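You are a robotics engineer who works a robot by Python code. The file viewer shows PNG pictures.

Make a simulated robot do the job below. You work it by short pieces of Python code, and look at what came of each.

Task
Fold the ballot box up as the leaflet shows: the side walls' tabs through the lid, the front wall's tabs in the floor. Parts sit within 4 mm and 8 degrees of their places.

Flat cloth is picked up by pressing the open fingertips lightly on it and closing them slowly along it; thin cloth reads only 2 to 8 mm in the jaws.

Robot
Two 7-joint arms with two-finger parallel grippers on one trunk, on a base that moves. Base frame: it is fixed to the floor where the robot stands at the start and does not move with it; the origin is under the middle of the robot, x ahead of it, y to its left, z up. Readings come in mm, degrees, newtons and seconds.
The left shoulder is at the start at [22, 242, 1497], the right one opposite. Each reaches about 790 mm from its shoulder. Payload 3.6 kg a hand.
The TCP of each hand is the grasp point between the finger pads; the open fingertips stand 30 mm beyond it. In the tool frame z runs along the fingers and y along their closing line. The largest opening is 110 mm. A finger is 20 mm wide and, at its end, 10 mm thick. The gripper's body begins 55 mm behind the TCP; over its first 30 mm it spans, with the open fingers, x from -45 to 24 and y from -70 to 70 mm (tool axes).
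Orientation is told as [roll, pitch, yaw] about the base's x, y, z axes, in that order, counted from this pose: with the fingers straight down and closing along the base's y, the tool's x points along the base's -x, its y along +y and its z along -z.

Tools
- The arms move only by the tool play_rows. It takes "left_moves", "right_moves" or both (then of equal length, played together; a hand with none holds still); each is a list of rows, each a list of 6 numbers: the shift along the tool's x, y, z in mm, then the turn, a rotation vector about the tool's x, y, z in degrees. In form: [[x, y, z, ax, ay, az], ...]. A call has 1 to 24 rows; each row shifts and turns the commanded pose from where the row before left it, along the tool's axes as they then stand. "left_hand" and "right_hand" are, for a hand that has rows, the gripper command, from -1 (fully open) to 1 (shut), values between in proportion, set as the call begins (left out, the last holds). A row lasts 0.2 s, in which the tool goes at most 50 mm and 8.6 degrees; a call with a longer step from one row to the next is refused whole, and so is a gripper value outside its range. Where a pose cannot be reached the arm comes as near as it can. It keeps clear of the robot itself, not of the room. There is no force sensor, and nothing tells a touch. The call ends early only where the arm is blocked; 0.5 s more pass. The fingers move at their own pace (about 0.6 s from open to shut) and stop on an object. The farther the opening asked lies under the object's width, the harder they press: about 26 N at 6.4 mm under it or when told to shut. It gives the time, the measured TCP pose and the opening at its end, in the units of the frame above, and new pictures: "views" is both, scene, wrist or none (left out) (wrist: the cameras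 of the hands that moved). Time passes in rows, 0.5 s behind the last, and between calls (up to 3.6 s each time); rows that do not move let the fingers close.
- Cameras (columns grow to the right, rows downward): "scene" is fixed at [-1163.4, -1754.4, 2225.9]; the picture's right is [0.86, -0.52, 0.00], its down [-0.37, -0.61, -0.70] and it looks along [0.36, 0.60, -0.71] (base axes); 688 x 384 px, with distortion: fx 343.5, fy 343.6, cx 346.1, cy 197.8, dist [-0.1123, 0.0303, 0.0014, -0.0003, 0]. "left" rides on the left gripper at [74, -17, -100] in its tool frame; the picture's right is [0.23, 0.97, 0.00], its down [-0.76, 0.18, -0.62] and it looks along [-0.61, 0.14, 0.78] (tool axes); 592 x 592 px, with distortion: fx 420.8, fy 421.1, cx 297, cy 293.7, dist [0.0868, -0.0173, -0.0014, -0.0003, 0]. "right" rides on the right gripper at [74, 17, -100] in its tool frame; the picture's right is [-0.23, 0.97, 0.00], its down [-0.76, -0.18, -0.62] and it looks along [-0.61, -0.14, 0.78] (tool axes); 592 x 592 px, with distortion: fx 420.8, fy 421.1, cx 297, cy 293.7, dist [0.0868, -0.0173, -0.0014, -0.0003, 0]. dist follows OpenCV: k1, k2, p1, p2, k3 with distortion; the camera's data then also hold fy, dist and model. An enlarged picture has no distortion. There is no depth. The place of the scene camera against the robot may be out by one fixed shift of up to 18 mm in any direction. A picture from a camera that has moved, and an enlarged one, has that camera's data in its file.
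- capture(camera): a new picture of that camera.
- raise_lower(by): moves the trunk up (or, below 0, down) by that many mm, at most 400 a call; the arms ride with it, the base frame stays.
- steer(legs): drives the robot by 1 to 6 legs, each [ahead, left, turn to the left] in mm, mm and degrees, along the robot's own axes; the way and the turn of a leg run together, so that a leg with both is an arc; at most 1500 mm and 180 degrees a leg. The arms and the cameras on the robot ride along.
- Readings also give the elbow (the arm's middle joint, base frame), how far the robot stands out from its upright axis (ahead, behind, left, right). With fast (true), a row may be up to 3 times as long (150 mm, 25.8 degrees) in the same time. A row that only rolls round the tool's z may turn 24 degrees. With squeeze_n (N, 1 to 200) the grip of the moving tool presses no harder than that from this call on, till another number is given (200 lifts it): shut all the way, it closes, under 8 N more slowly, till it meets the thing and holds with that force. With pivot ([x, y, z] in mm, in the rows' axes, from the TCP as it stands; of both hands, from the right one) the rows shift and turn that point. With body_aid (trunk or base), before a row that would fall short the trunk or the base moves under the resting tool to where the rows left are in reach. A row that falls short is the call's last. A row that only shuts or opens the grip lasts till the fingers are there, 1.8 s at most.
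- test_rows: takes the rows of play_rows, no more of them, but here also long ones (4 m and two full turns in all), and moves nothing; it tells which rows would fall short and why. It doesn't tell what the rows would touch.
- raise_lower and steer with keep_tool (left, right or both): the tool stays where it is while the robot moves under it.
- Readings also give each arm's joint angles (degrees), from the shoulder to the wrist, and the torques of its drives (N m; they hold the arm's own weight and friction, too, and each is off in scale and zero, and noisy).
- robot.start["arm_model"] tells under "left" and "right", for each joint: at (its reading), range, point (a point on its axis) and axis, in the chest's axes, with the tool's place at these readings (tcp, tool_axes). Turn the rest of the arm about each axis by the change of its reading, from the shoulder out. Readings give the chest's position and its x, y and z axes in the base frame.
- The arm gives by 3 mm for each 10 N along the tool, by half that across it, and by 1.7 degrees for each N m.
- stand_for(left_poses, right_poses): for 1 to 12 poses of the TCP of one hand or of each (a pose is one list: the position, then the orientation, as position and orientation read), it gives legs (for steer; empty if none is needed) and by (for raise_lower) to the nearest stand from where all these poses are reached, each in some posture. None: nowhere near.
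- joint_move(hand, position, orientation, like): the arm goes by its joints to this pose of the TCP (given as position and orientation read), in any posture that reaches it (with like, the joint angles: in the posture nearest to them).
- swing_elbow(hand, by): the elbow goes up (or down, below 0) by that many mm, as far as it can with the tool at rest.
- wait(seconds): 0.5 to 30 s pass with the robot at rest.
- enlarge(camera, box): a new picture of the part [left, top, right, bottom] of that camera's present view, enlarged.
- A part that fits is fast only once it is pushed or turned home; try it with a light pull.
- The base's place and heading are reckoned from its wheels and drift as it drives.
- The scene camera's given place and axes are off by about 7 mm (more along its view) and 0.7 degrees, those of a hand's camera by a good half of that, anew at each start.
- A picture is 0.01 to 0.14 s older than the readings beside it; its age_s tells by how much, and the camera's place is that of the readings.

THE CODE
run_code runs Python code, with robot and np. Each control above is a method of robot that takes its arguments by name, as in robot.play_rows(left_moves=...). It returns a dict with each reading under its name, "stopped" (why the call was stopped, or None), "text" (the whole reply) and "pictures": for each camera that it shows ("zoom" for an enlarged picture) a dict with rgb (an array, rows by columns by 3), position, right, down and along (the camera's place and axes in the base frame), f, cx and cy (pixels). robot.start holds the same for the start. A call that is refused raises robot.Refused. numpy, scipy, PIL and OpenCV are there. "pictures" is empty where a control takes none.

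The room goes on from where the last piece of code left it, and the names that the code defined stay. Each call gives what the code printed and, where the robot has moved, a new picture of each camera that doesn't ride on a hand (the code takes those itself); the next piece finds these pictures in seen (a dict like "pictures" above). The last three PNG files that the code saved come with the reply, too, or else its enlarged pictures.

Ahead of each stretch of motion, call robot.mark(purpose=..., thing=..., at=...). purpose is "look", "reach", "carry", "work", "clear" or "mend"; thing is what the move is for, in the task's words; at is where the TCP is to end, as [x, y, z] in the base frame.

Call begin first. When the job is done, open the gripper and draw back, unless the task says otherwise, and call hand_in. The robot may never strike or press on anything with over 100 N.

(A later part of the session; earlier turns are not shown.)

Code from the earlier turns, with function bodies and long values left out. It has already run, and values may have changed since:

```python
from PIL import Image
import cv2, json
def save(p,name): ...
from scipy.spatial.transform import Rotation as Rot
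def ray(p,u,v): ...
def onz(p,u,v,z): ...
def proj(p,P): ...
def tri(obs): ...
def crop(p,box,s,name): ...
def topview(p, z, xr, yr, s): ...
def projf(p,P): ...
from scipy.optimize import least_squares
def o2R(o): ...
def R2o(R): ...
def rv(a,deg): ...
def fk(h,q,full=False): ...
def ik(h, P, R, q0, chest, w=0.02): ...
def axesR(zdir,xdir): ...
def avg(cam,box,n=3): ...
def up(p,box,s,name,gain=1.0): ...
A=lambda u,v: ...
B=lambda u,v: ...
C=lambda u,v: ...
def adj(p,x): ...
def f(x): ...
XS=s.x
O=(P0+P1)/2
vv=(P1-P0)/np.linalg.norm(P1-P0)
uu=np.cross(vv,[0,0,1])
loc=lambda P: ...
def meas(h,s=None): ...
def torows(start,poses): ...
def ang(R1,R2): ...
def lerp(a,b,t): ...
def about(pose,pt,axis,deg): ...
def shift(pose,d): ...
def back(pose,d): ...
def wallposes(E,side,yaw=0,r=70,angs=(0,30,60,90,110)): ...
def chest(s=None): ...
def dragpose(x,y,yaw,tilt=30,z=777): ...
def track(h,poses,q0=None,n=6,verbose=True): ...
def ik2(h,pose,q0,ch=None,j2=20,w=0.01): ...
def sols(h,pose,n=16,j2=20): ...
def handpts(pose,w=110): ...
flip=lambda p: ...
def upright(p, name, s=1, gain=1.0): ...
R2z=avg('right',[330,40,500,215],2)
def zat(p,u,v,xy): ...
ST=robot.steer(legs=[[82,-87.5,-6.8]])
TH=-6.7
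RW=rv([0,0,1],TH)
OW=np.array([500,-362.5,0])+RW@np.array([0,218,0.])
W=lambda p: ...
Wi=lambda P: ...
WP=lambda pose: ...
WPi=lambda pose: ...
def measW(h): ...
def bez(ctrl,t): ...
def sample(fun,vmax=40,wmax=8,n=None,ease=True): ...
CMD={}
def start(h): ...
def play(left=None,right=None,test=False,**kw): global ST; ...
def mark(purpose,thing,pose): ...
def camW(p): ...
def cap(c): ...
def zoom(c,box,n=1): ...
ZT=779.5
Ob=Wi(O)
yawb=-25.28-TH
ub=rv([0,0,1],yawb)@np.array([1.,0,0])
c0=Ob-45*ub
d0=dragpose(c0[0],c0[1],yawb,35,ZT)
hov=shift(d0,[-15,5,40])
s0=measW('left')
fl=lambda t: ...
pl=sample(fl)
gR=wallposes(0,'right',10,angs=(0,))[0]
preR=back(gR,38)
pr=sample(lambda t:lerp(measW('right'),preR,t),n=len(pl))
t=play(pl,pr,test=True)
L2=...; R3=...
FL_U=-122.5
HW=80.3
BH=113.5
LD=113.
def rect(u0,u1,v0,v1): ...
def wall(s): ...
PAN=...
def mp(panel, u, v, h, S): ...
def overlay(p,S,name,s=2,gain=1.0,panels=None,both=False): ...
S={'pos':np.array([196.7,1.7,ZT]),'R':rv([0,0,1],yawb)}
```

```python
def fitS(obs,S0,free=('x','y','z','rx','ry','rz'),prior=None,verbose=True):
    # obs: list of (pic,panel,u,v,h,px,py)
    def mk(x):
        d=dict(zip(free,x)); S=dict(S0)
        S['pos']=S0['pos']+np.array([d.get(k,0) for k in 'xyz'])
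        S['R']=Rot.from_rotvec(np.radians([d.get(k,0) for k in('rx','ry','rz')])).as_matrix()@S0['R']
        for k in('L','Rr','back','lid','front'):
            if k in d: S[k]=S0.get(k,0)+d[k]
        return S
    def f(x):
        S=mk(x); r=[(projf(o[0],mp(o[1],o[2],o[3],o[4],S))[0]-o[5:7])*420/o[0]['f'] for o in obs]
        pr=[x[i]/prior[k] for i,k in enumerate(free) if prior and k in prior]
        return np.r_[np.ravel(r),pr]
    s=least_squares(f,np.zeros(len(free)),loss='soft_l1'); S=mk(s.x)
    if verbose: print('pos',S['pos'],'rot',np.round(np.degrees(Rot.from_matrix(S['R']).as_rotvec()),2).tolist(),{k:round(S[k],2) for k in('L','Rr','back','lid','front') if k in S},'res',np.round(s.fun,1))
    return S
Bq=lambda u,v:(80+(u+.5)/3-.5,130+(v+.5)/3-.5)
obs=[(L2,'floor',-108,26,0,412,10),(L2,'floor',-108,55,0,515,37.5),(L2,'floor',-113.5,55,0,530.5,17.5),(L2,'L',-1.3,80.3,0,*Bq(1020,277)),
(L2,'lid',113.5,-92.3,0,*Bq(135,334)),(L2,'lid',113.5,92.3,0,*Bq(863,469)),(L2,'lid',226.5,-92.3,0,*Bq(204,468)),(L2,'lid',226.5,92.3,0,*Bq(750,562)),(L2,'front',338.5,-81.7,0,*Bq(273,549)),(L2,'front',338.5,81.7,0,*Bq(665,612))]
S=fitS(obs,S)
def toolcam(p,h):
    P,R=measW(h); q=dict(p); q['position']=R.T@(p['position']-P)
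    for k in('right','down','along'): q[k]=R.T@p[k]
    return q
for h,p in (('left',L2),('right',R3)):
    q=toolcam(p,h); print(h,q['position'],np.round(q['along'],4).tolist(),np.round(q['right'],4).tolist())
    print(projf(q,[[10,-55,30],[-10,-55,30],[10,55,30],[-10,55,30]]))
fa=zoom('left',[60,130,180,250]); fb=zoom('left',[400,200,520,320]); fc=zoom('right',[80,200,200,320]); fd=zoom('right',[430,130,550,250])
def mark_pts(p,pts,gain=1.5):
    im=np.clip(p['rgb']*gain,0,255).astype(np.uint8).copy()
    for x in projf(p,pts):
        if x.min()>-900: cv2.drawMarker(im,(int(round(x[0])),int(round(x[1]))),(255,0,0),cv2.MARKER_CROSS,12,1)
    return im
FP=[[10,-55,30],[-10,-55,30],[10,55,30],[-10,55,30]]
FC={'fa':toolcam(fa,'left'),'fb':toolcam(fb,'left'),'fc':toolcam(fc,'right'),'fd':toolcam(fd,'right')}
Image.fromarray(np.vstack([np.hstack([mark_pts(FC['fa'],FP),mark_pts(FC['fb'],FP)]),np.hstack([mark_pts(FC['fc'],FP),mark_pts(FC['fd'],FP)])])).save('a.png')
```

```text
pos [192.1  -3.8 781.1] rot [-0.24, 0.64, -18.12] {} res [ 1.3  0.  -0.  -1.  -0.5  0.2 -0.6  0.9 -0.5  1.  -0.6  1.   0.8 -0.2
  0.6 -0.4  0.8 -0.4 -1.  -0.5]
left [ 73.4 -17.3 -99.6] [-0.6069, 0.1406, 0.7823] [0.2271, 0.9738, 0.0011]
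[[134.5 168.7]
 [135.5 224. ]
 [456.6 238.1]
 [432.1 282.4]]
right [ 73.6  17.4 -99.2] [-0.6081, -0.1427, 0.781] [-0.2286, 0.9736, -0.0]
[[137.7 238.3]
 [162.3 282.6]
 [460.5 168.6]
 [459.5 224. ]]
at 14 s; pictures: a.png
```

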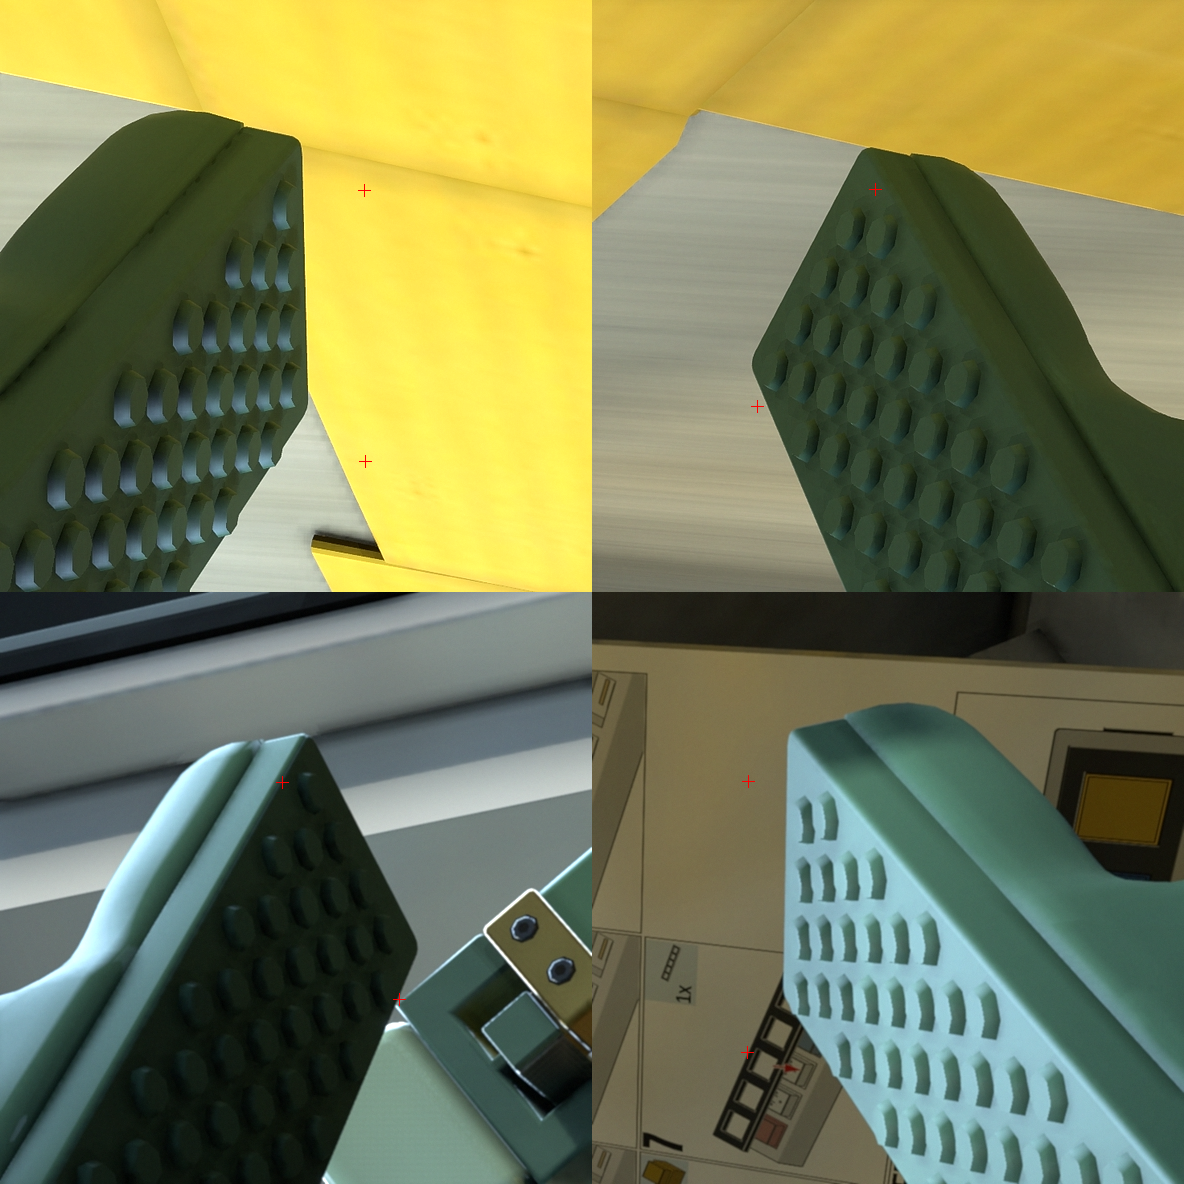

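```python
NOM={h:toolcam(p,h) for h,p in (('left',L2),('right',R3))}
cobs=[('left','fa',(1,-1),(302,137)),('left','fa',(-1,-1),(308,414)),('left','fb',(1,1),(274,146)),('left','fb',(-1,1),(159,365)),
('right','fc',(1,-1),(308,141)),('right','fc',(-1,-1),(419,357)),('right','fd',(1,1),(197,137)),('right','fd',(-1,1),(191,410))]
lobs=[('left','fa',(-1,-1),(190,590)),('left','fb',(-1,1),(254,590)),('right','fc',(-1,-1),(326,590)),('right','fc',(1,-1),(58,590)),('right','fd',(-1,1),(310,590)),('right','fd',(1,1),(592,558))]
def f(x):
    X={'left':x[:6],'right':x[6:12]}; hw,y0,z0=10+x[12],55+x[13],30+x[14]; r=[]
    for h,k,(sx,sy),uv in cobs: r+=list((projf(adj(FC[k],X[h]),[sx*hw,sy*y0,z0])[0]-uv)/2)
    for h,k,(sx,sy),uv in lobs:
        a,b=projf(adj(FC[k],X[h]),[[sx*hw,sy*y0,z0],[sx*hw,sy*y0,z0-25]]); d=(b-a)/np.linalg.norm(b-a); e=np.array(uv)-a; r.append((d[0]*e[1]-d[1]*e[0])/2.5)
    return np.r_[r,x[:3]/2.3,x[3:6]/.3,x[6:9]/2.3,x[9:12]/.3,x[12]/.4,(x[13]-.4)/.5,x[14]/.4]
s=least_squares(f,np.zeros(15)); print(np.round(s.x,2).tolist()); print(np.round(s.fun,1))
CAL={'left':s.x[:6],'right':s.x[6:12]}
def fixcam(p,h,pose=None):
    # p in W frame; re-hang the camera on the given (or read) tool pose with calibrated mounting
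    P,R=pose or measW(h); n=adj(NOM[h],CAL[h])
    # zoom pictures keep the camera's axes
    q=dict(p); q['position']=P+R@n['position']
    for k in('right','down','along'): q[k]=R@n[k]
    return q
print(np.round(fa['along']-L2['along'],4).tolist())
L2c=fixcam(L2,'left')
S=fitS([(L2c,)+o[1:] for o in obs],S)
S=fitS([(L2c,)+o[1:] for o in obs],{'pos':S['pos'],'R':rv([0,0,1],-18.3)},free=('x','y','z','rz'))
R3c=fixcam(R3,'right')
for uv in ((259,10),(343,340)):
    o,d=ray(R3c,*uv); print([o+d*(a-o[0])/d[0] for a in (-4,0,4)])
```

```text
[-3.36, 2.74, 0.74, -0.18, 0.01, 0.16, -3.43, -5.91, -3.83, -0.88, 0.73, -0.68, -0.12, 0.58, 0.09]
[-0.3 -0.4  0.1 -0.1  0.5 -0.7 -0.4  0.8 -0.1 -0.9  0.   1.6  0.5 -0.2
  0.2 -1.1  0.8 -0.6  0.2 -0.4  3.2 -3.3 -1.5  1.2  0.3 -0.6  0.   0.5
 -1.5 -2.6 -1.7 -2.9  2.4 -2.3 -0.3  0.4  0.2]
[0.0, 0.0, 0.0]
pos [196.1  -1.8 782.4] rot [0.0, 0.61, -18.14] {} res [ 1.3  0.  -0.  -1.  -0.5  0.2 -0.6  0.9 -0.5  1.  -0.6  1.   0.8 -0.2
  0.6 -0.4  0.8 -0.4 -1.  -0.5]
pos [198.5  -1.3 780.1] rot [0.0, 0.0, -18.48] {} res [ 4.6 -0.2 -0.1 -1.3 -0.9  0.3 -0.5 -0.2  1.1  0.4 -1.   0.9  0.9  0.2
 -0.2  0.4  0.   0.6 -2.1  0.8]
[array([  -4. , -206.8,  778.3]), array([   0. , -205.9,  778.7]), array([   4. , -204.9,  779. ])]
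[array([ -4. , -18.7, 775.5]), array([  0. , -13.1, 775.7]), array([  4. ,  -7.5, 776. ])]
at 14 s; pictures: none, as the robot has not moved
```

```python
lobs=[l_ for l_ in lobs if l_[2][0]==-1]
s=least_squares(f,np.zeros(15)); print(np.round(s.x,2).tolist()); print(np.round(s.fun,1))
CAL={'left':s.x[:6],'right':s.x[6:12]}
L2c=fixcam(L2,'left')
S=fitS([(L2c,)+o[1:] for o in obs],S)
R3c=fixcam(R3,'right')
for uv in ((259,10),(343,340)):
    o,d=ray(R3c,*uv); print([o+d*(a-o[0])/d[0] for a in (-4,0,4)])
print(S['pos']+S['R']@np.array([-45,0,0]))
```

```text
[-3.34, 2.7, 0.65, -0.19, 0.01, 0.15, -1.72, -2.61, -2.55, 0.12, -0.07, -0.18, -0.16, 0.6, 0.06]
[-0.3 -0.1  0.1 -0.4  0.3 -0.4 -0.3  0.6 -0.4  0.1  0.6  0.3  0.   0.6
  0.4 -1.   0.6 -0.3 -0.5 -0.4 -1.5  1.2  0.3 -0.6  0.   0.5 -0.7 -1.1
 -1.1  0.4 -0.2 -0.6 -0.4  0.4  0.1]
pos [196.   -1.8 782.5] rot [0.0, 0.61, -18.13] {} res [ 1.3  0.  -0.  -1.  -0.5  0.2 -0.6  0.9 -0.5  1.  -0.6  1.   0.8 -0.2
  0.6 -0.4  0.8 -0.4 -1.  -0.5]
[array([  -4. , -206.4,  778. ]), array([   0. , -205.3,  778.4]), array([   4. , -204.3,  778.8])]
[array([ -4. , -15.4, 777.5]), array([  0. ,  -9.6, 777.9]), array([  4. ,  -3.9, 778.3])]
[153.2  12.2 782.9]
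at 14 s; pictures: none, as the robot has not moved
```

```python
_cap=cap; _zoom=zoom
def cap(c): 
    p=_cap(c); return p if c=='scene' else fixcam(p,c)
def zoom(c,box,n=1):
    p=_zoom(c,box,n); return p if c=='scene' else fixcam(p,c)
CMD.pop('left')
s0=measW('left')
d0=dragpose(153.2,12.2,-18.2,35,779.8); d1=dragpose(25,0,0,35,779.8)
p1=sample(lambda t:bez([s0,shift(d0,[0,0,12]),d0],t),vmax=18)
p2=sample(lambda t:lerp(d0,d1,t),vmax=18)
mark('work','ballot box blank',d1)
play(p1+[d0]+p2)
L3=cap('left'); R4=cap('right')
S={'pos':np.array([70,0,781.5]),'R':np.eye(3)}
overlay(L3,S,'a.png'); overlay(R4,S,'b.png')
```

```text
left at [  5.7  -1.1 813. ] err [-2.1 -1.1  2.9] [ 0.1 -0.8 -0.4] w 110.2 q [18.5, -2.6, -45.2, 89.2, 7.8, -89.2, 73.2] tq [5.22, -4.27, -0.79, 3.14, 0.34, -0.47, 0.02]
at 18 s; pictures: scene, a.png, b.png
```

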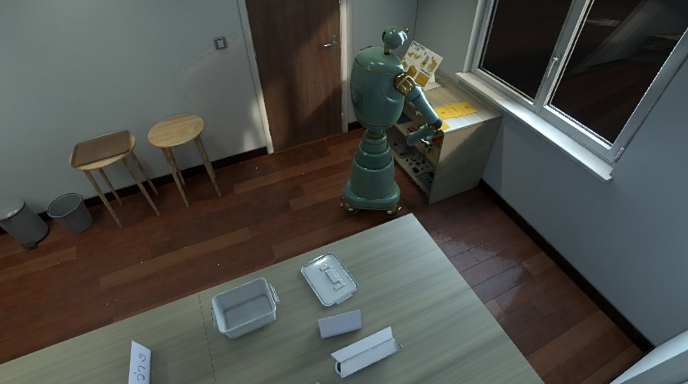

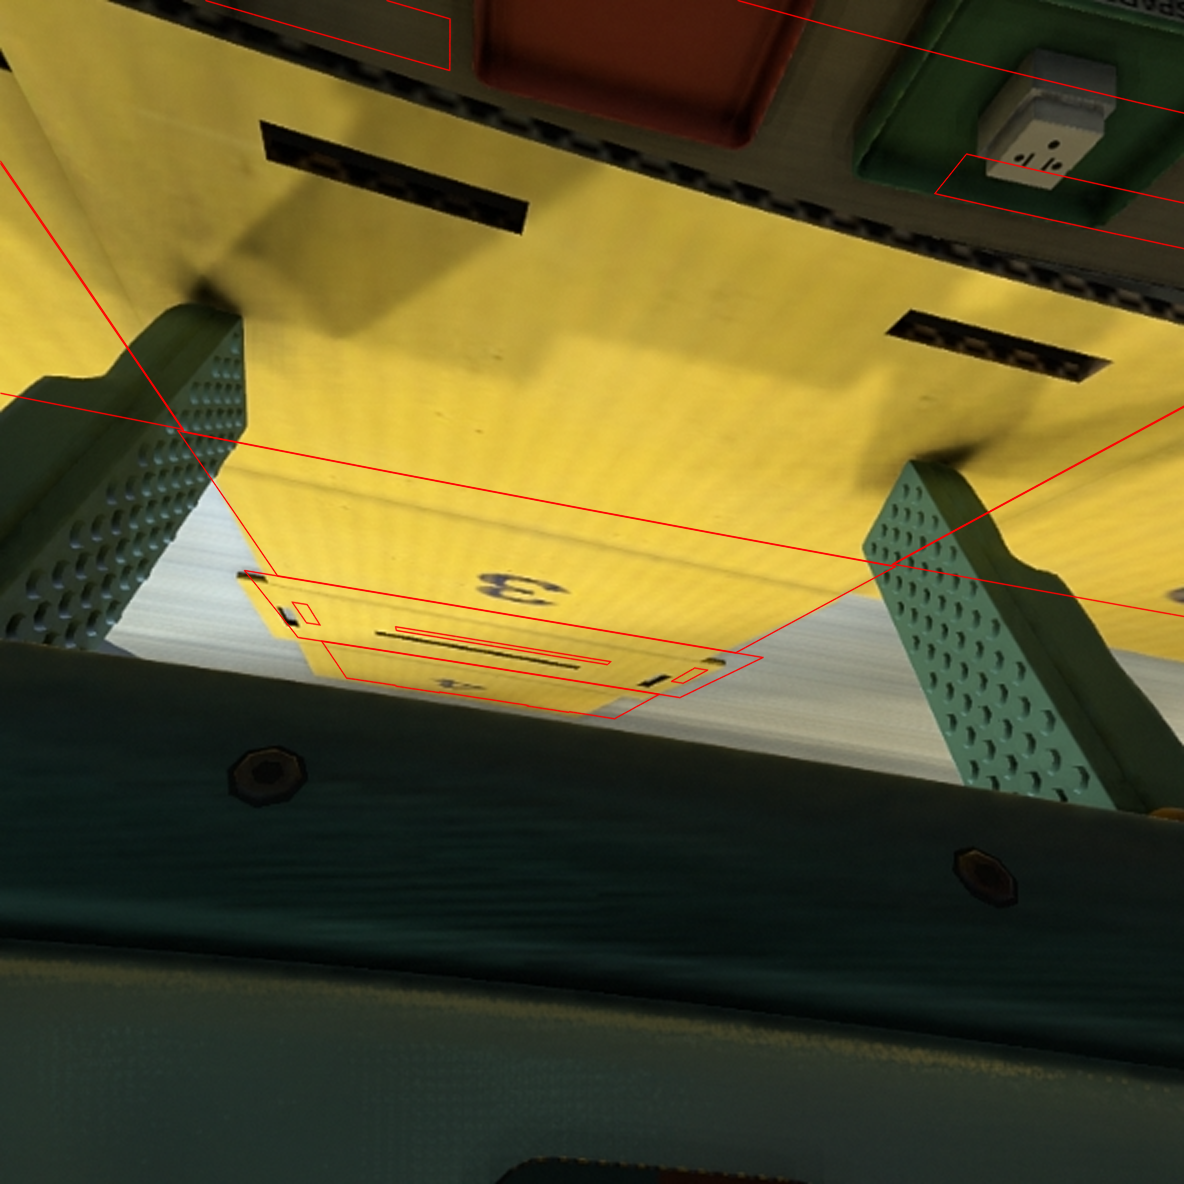

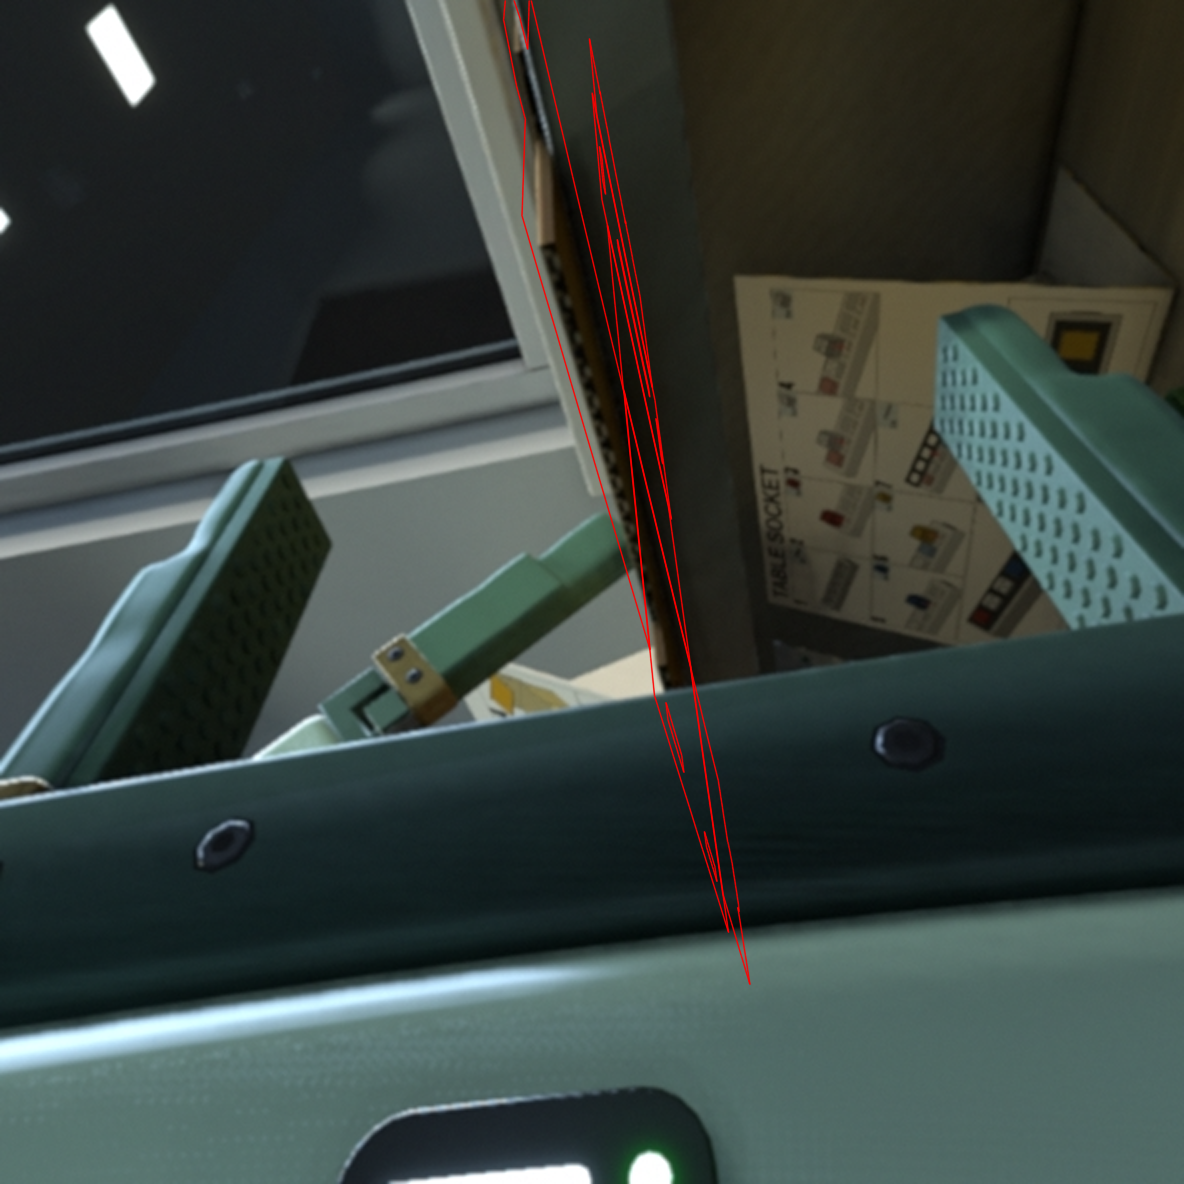

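```python
h2=lambda u,v:((u+.5)/2-.5,(v+.5)/2-.5)
obs=[(L3,'floor',u,v,0,*h2(*p)) for (u,v),p in (((-113.5,-55),(259,120)),((-108,-55),(267,161)),((-108,-26),(522,235)),((-113.5,-26),(529,203)),((-113.5,26),(911,310)),((-108,26),(885,333)),((-108,55),(1080,382)),((-113.5,55),(1112,362)))]
obs+=[(L3,'lid',113.5,-92.3,0,*h2(237,577)),(L3,'lid',113.5,92.3,0,*h2(726,664))]
S=fitS(obs,S)
for uv in ((200,20),(1150,322)): print(onz(L3,*h2(*uv),S['pos'][2]))
overlay(R4,S,'b.png',both=True,panels=['R','floor'],gain=1.5)
sc=zoom('scene',[420,90,490,135]); sc=dict(sc); save(sc,'a.png')
```

```text
pos [ 91.7   1.4 781.3] rot [-0.05, 0.38, -3.61] {} res [ 0.7  1.6  0.2 -0.5 -3.6 -1.2 -3.8 -0.3  2.1  0.8  2.8  0.6 -0.6 -0.4
 -0.1 -0.3  0.4  0.1 -1.2  0.1]
[-35.3 -49.9 781.3]
[-25.8  62.  781.3]
at 18 s; pictures: b.png, a.png
```

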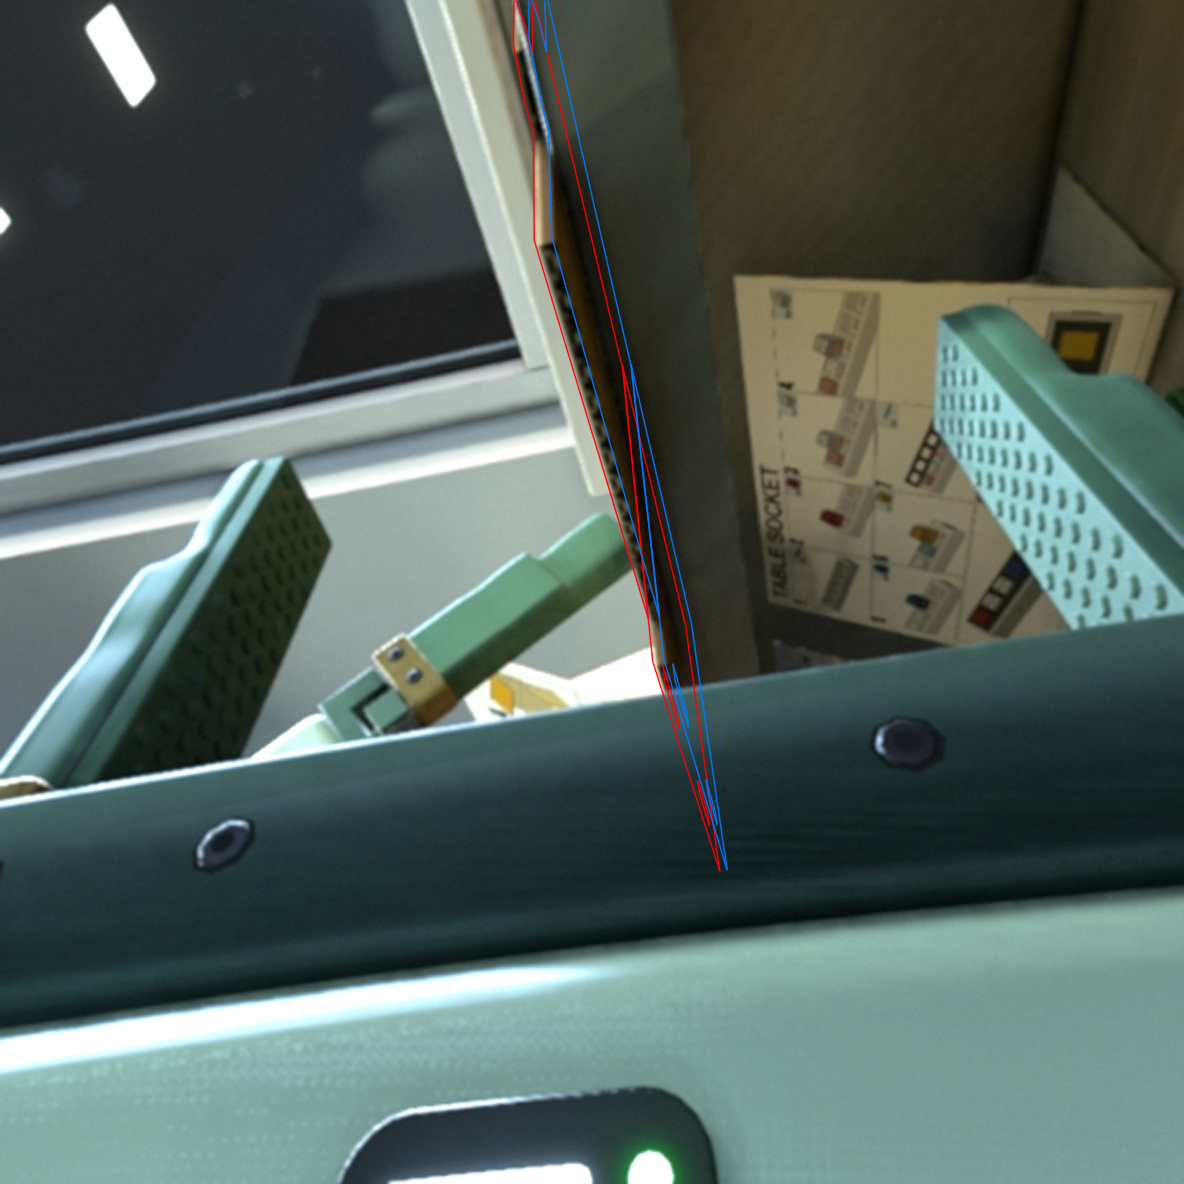

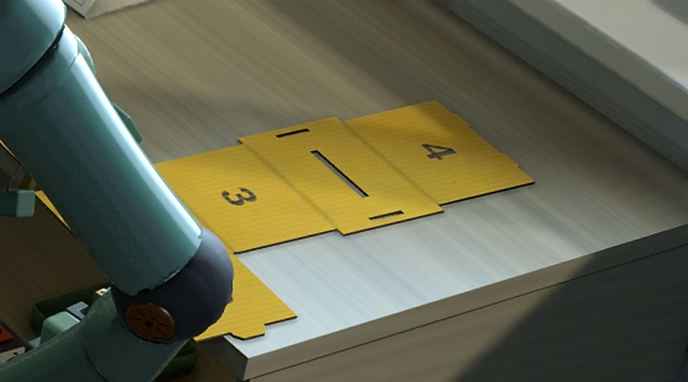

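```python
def fixscene(p):
    q=dict(p); q['position']=W(p['position'])
    for k in('right','down','along'): q[k]=RW@p[k]
    return camW(adj(q,XS))
sc=zoom('scene',[436,112,466,136],2); scf=fixscene(sc); save(sc,'a.png')
print(sc['rgb'].shape)
overlay(scf,S,'b.png',s=2)
print(projf(scf,[[0,-218,778.3],[0,-190,778.3],[100,-218,778.3]]))
```

```text
(382, 688, 3)
[[243.9 304.5]
 [212.  276.2]
 [400.6 257.6]]
at 18 s; pictures: a.png, b.png
```

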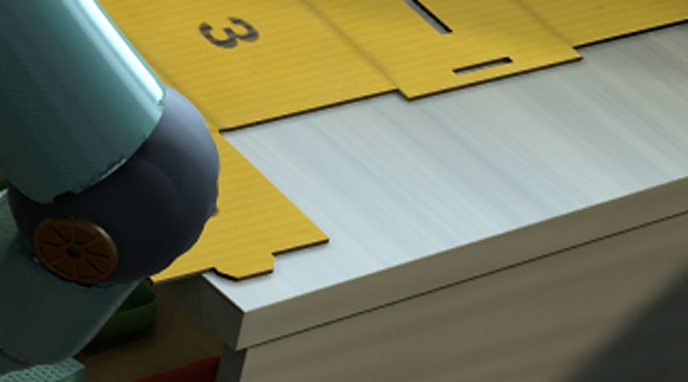

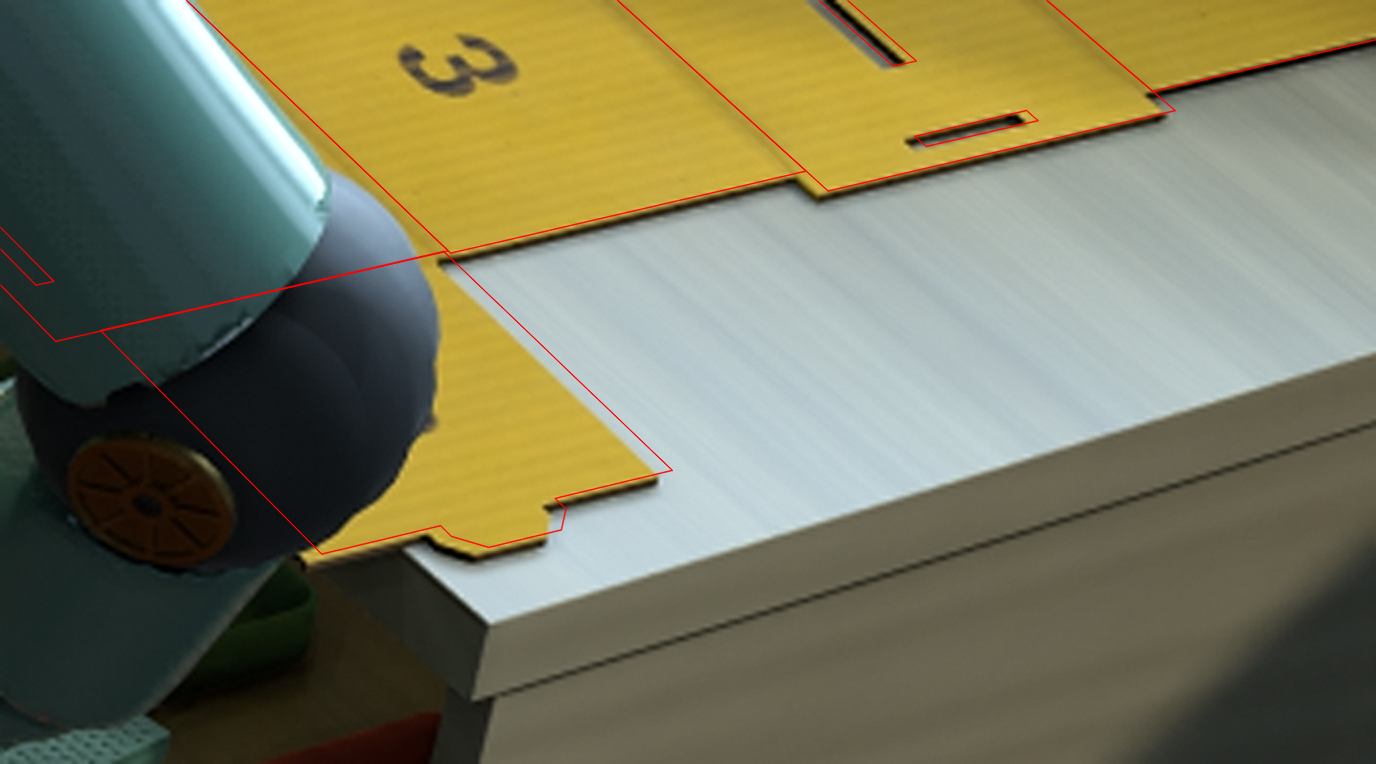

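```python
S={'pos':np.array([91.7,1.4,781.3]),'R':rv([0,0,1],-3.7)}
def wallgrasp(S,side,depth,r=70,yaw=0):
    s=1 if side=='left' else -1
    zd=np.array([np.cos(np.radians(yaw)),-s*np.sin(np.radians(yaw)),0])
    tip=np.array([-108.5+depth,s*(HW+r),-1.5]); g=(tip-30*zd,axesR(zd,[0,s,0]))
    return (S['pos']+S['R']@g[0],S['R']@g[1])
S2={'pos':np.array([76.,0,781.3]),'R':np.eye(3)}
gR=wallgrasp(S,'right',20,70,10); gL=wallgrasp(S2,'left',24,70,4)
preL=back(gL,42)
s0=start('left')
fl=lambda t:bez([s0,(s0[0]+[-5,5,75],lerp(s0,preL,0.1)[1]),(np.array([-95,90,885.]),lerp(s0,preL,0.8)[1]),shift(back(preL,20),[0,0,40]),preL],t)
pl=sample(fl)
for p in pl:
    hp=handpts(p); m=hp[:,0]>-42; print(p[0],hp[m,2].min().round() if m.any() else None)
CMD.pop('right'); sr=measW('right')
pr=sample(lambda t:bez([sr,back(gR,20),gR],t),n=len(pl))
t=play(pl,pr,test=True)
opening=lambda w:1-2*w/110.
if 'every row' in t['text']:
    mark('reach','side walls',gR); play(pl,pr,right_hand=opening(36))
    R5=cap('right'); L4=cap('left'); overlay(R5,S,'b.png',both=True,panels=['R','floor'],gain=1.5); overlay(L4,S,'a.png',both=True,panels=['L','floor'],gain=1.5)
```

```text
[  4.9   2.7 826.1] 793.0
[ -3.2  10.4 842.3] 803.0
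[-11.8  19.  851.6] 807.0
[-20.6  28.2 857.5] 807.0
[-29.4  37.9 861. ] 806.0
[-38.   48.  862.7] 803.0
[-46.6  58.6 862.8] 800.0
[-54.9  69.7 861.4] 806.0
[-62.9  81.3 858.3] 889.0
[-70.4  93.5 853.6] 890.0
[-77.4 106.4 846.8] 889.0
[-83.4 120.2 837.2] None
[-87.7 135.2 823.1] None
[-86.6 151.9 797.3] None
[-80.3 155.3 779.8] None
every row is in reach
left at [-81.4 152.6 778.2] err [-1.1 -2.7 -1.6] [ 0.1 -0.6 -0.5] w 110.2 q [23.2, 31.0, -94.0, 82.9, -49.8, -95.9, 67.2] tq [6.44, 2.03, 1.09, 3.81, -0.69, -1.05, -0.16]
right at [ -35.2 -145.5  780.8] err [0.9 0.7 1. ] [-0.   0.   0.2] w 36.1 q [46.7, 23.3, -124.5, 79.0, -19.4, -111.0, 83.8] tq [9.06, 0.45, 3.12, 2.36, -0.62, -0.91, 0.0]
at 21 s; pictures: scene, b.png, a.png
```

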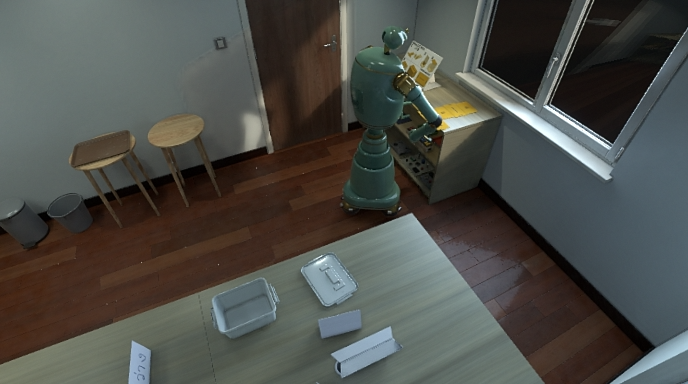

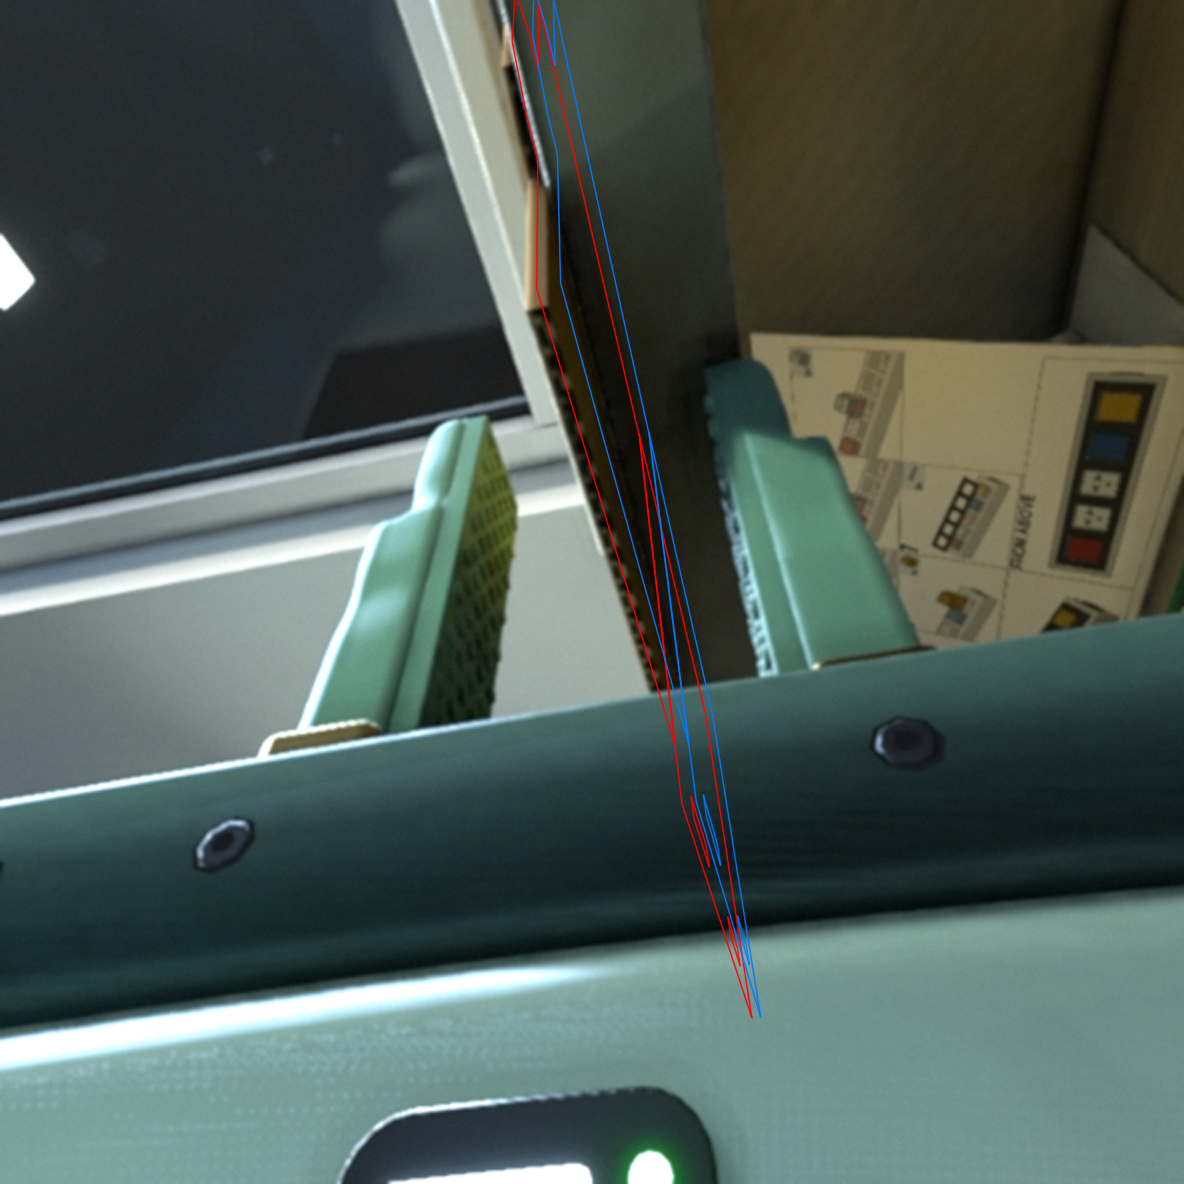

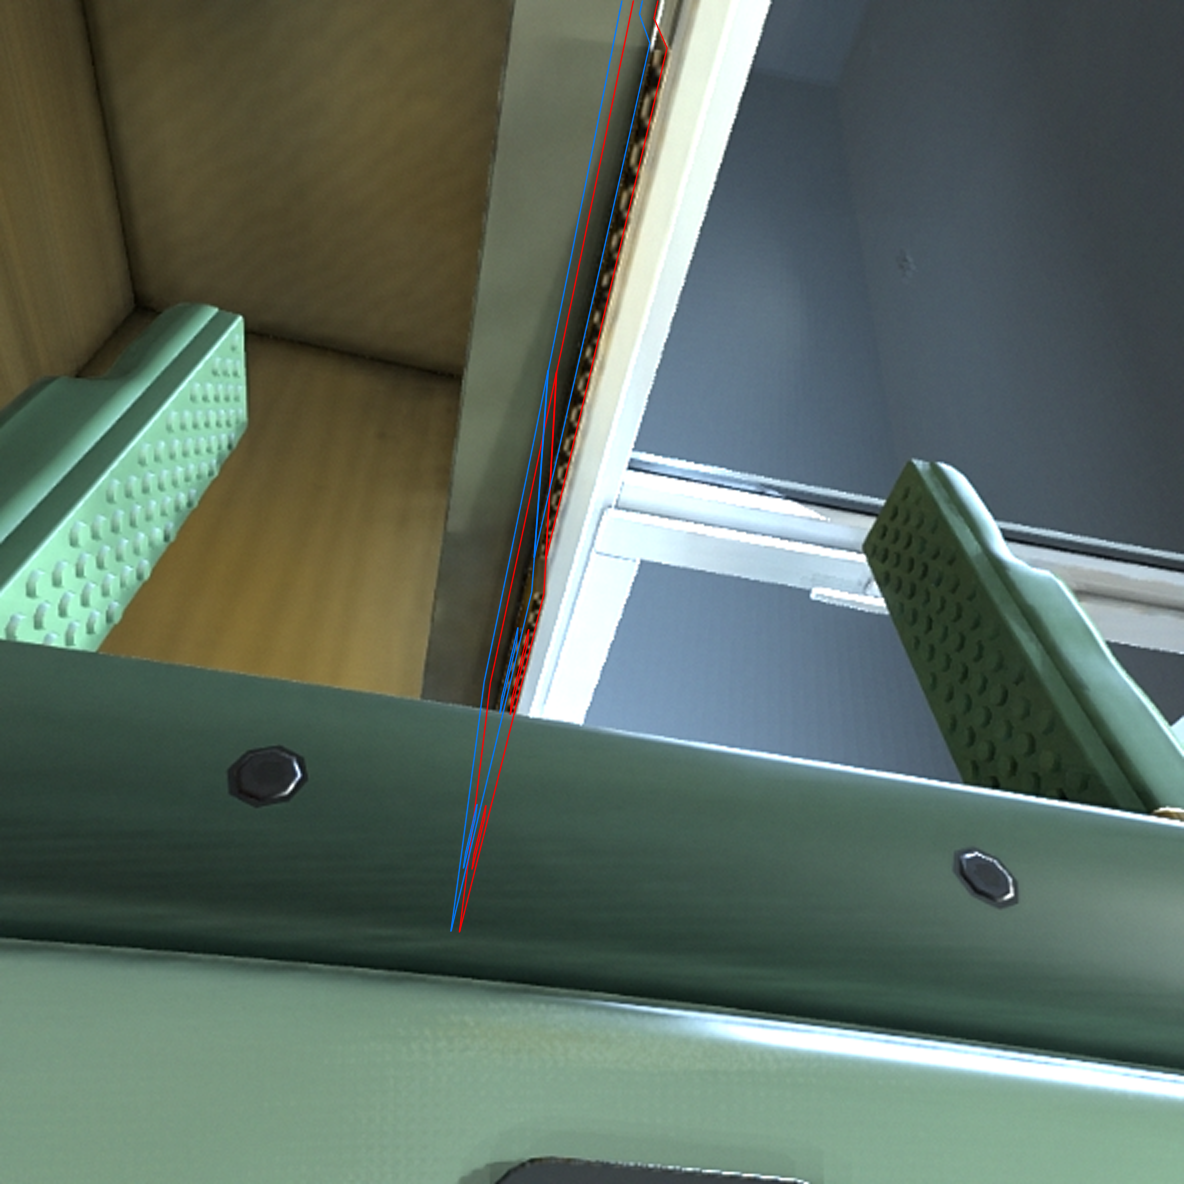

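```python
obs=[(R5,'R',-108.5,-191.8,0,*h2(526,311)),(R5,'R',-108.5,-191.8,-3,*h2(549,308)),(R5,'R',-72.4,-191.8,0,*h2(526,181)),(R5,'R',-72.4,-191.8,-3,*h2(548,185))]
Sr=fitS(obs,S,free=('x','y','z'),prior={'x':1.5,'y':3,'z':3})
# grasp relative to the blank, in the blank's frame
def rel(S,pose): return (S['R'].T@(pose[0]-S['pos']),S['R'].T@pose[1])
def unrel(S,g): return (S['pos']+S['R']@g[0],S['R']@g[1])
GR=rel(Sr,measW('right')); print(GR[0])
CMD.pop('right')
S2={'pos':np.array([76.,0,Sr['pos'][2]]),'R':np.eye(3)}
mark('work','right side wall',measW('right'))
play(None,[measW('right')],right_hand=1)
g0=start('right'); g1=unrel(S2,GR); g1=(np.r_[g1[0][:2],g0[0][2]],g1[1])
pr=sample(lambda t:lerp(g0,g1,t),vmax=6,wmax=1.5,n=5)
CMD.pop('left'); sl=measW('left'); gL=wallgrasp({'pos':np.array([76.,0,781.0]),'R':np.eye(3)},'left',23,70,4)
pl=sample(lambda t:lerp(sl,gL,t),n=5)
mark('work','ballot box blank',g1)
play(pl,pr,left_hand=opening(36))
R6=cap('right'); L5=cap('left'); overlay(R6,S2,'b.png',both=True,panels=['R','floor'],gain=1.5); overlay(L5,S2,'a.png',both=True,panels=['L','floor'],gain=1.5)
```

```text
pos [ 92.1   4.3 783.5] rot [0.0, 0.0, -3.7] {} res [-0.3  0.9 -0.2 -0.2  1.2  0.4 -0.2 -4.   0.2  1.   0.7]
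[-117.3 -157.7   -2.7]
right at [ -35.3 -147.4  780.7] err [-0.1 -1.9 -0.1] [ 0.2 -0.2 -0. ] w 2.1 q [46.6, 23.4, -124.5, 79.1, -19.5, -111.3, 83.8] tq [7.87, 0.41, 2.54, 2.06, -0.26, -0.3, 0.03]
left at [-40.2 152.3 779.6] err [-0.8 -0.1  0.1] [0.2 0.1 0.1] w 36.2 q [27.1, 29.4, -92.6, 79.6, -48.5, -90.6, 65.8] tq [6.8, 1.82, 1.37, 3.64, -0.71, -1.15, -0.14]
right at [ -41.9 -157.2  781.9] err [-0.5  0.5  1.1] [ 0.  -0.1 -0.2] w 2.1 q [48.1, 25.9, -127.4, 80.9, -22.8, -109.8, 85.1] tq [9.58, 1.31, 3.15, 2.44, -0.59, -0.91, -0.02]
at 24 s; pictures: scene, b.png, a.png
```

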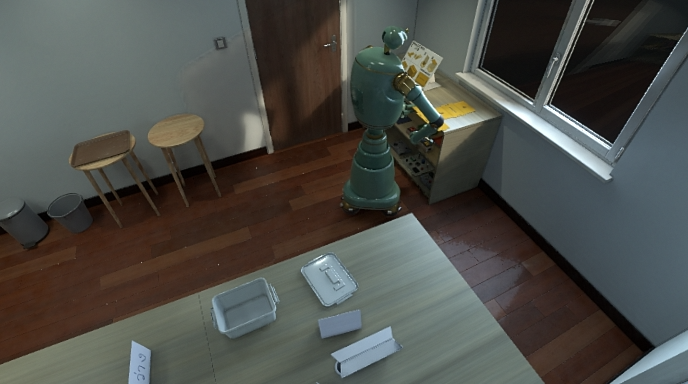

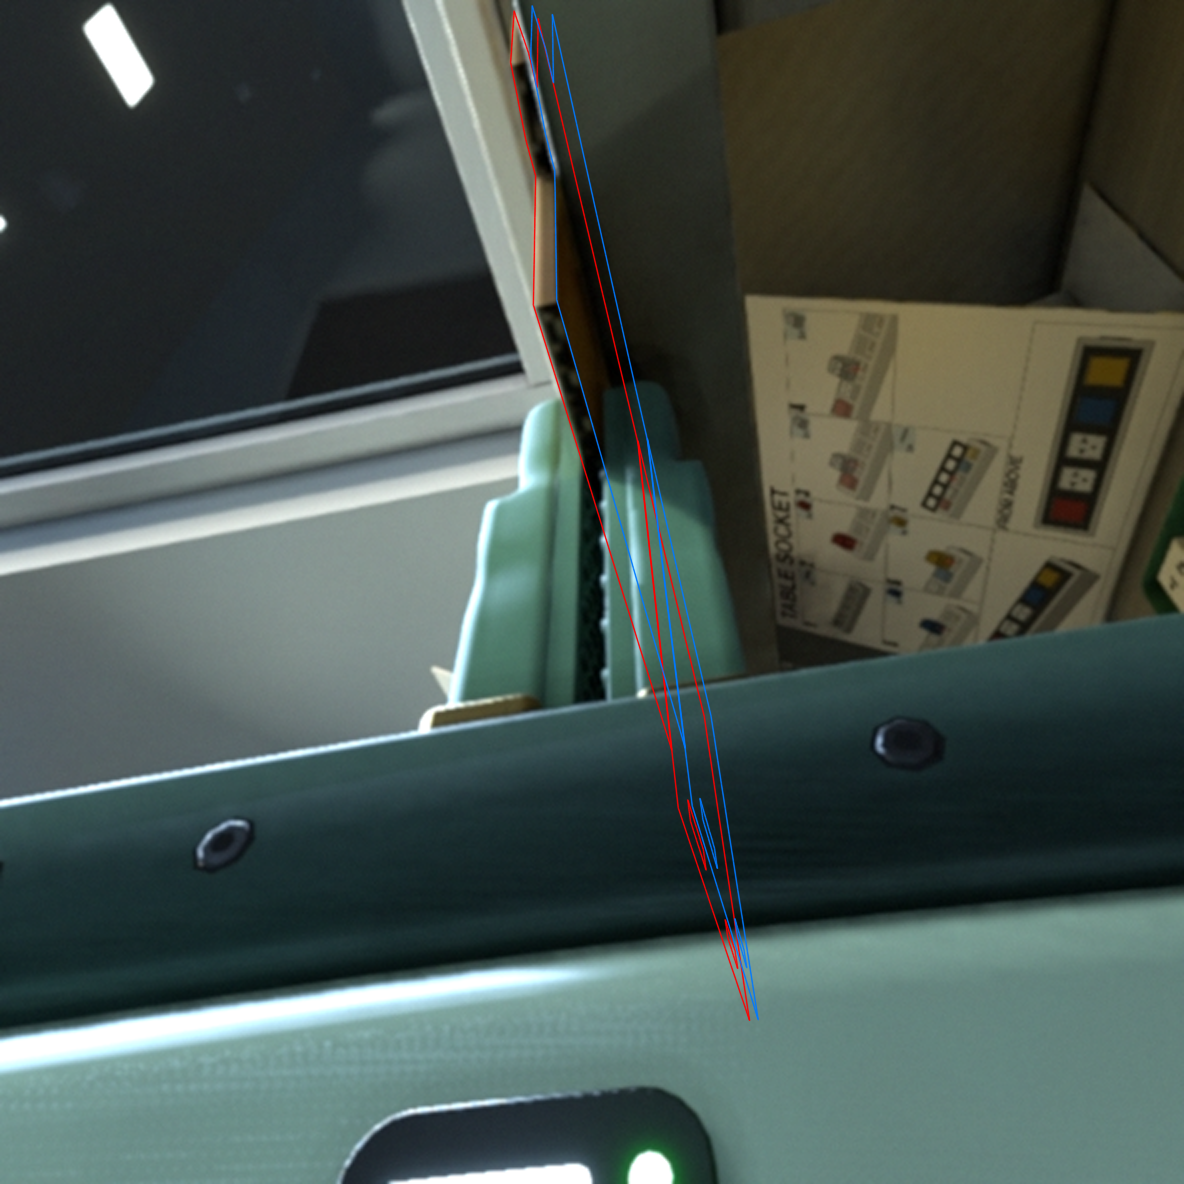

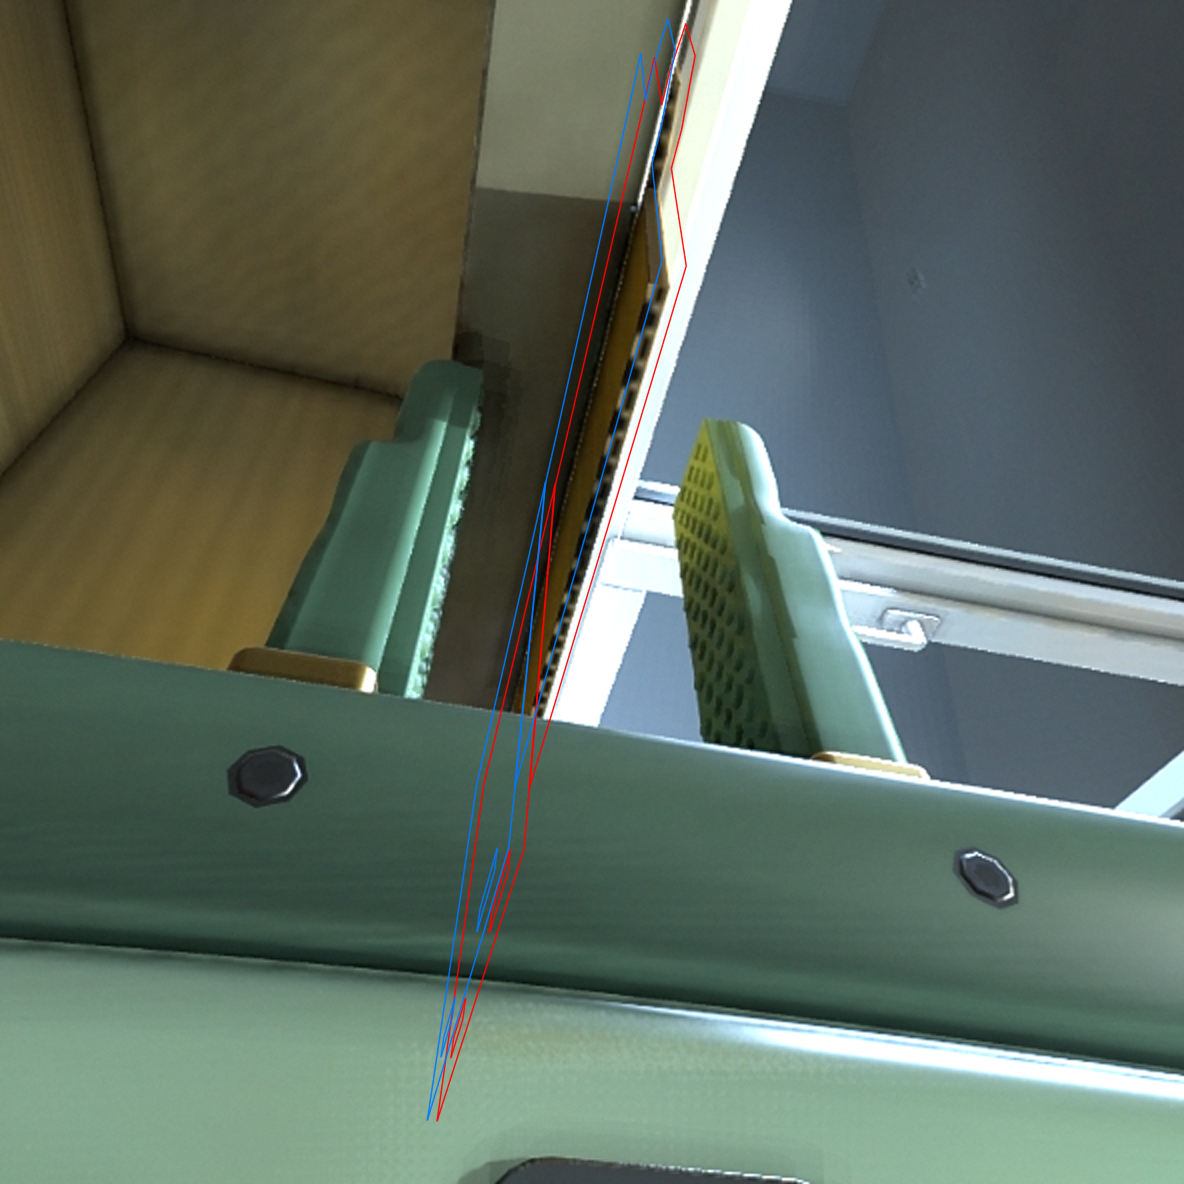

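```python
k=0.996
PAN={n:[[(u*k,v*k) for u,v in l_] for l_ in ls] for n,ls in PAN.items()}
HW=80.0; BH=113.0; LD=112.6
gR0=start('right')
hR=gR0[0]+np.array([0,77.2,0.6])   # point on the right crease, commanded frame
fR=lambda a:about(gR0,hR,[-1,0,0],a)
pr=sample(lambda t:fR(92*t),wmax=7)
t=play(None,pr,test=True)
if 'every row' in t['text']:
    mark('work','right side wall',pr[-1]); play(None,pr)
    R7=cap('right'); save(R7,'a.png')
    play(None,[pr[-1]],right_hand=opening(56))
    R8=cap('right'); save(R8,'b.png'); L6=cap('left'); save(L6,'c.png')
```

```text
every row is in reach
right at [-39.9 -79.8 859.8] err [ 1.4 -1.4  1.2] [0.1 0.  0.1] w 2.1 q [59.1, 17.3, -125.0, 101.9, 14.0, -128.3, -13.7] tq [11.0, -1.2, 4.19, 3.06, -0.85, -0.75, -0.01]
right at [-40.1 -80.2 859.6] err [ 1.2 -1.8  1. ] [-0.2  0.2 -0. ] w 55.7 q [59.1, 17.4, -125.0, 102.0, 14.2, -128.2, -14.0] tq [10.61, -1.06, 4.35, 3.38, -0.73, -0.81, -0.01]
at 28 s; pictures: scene, a.png, b.png, c.png
```

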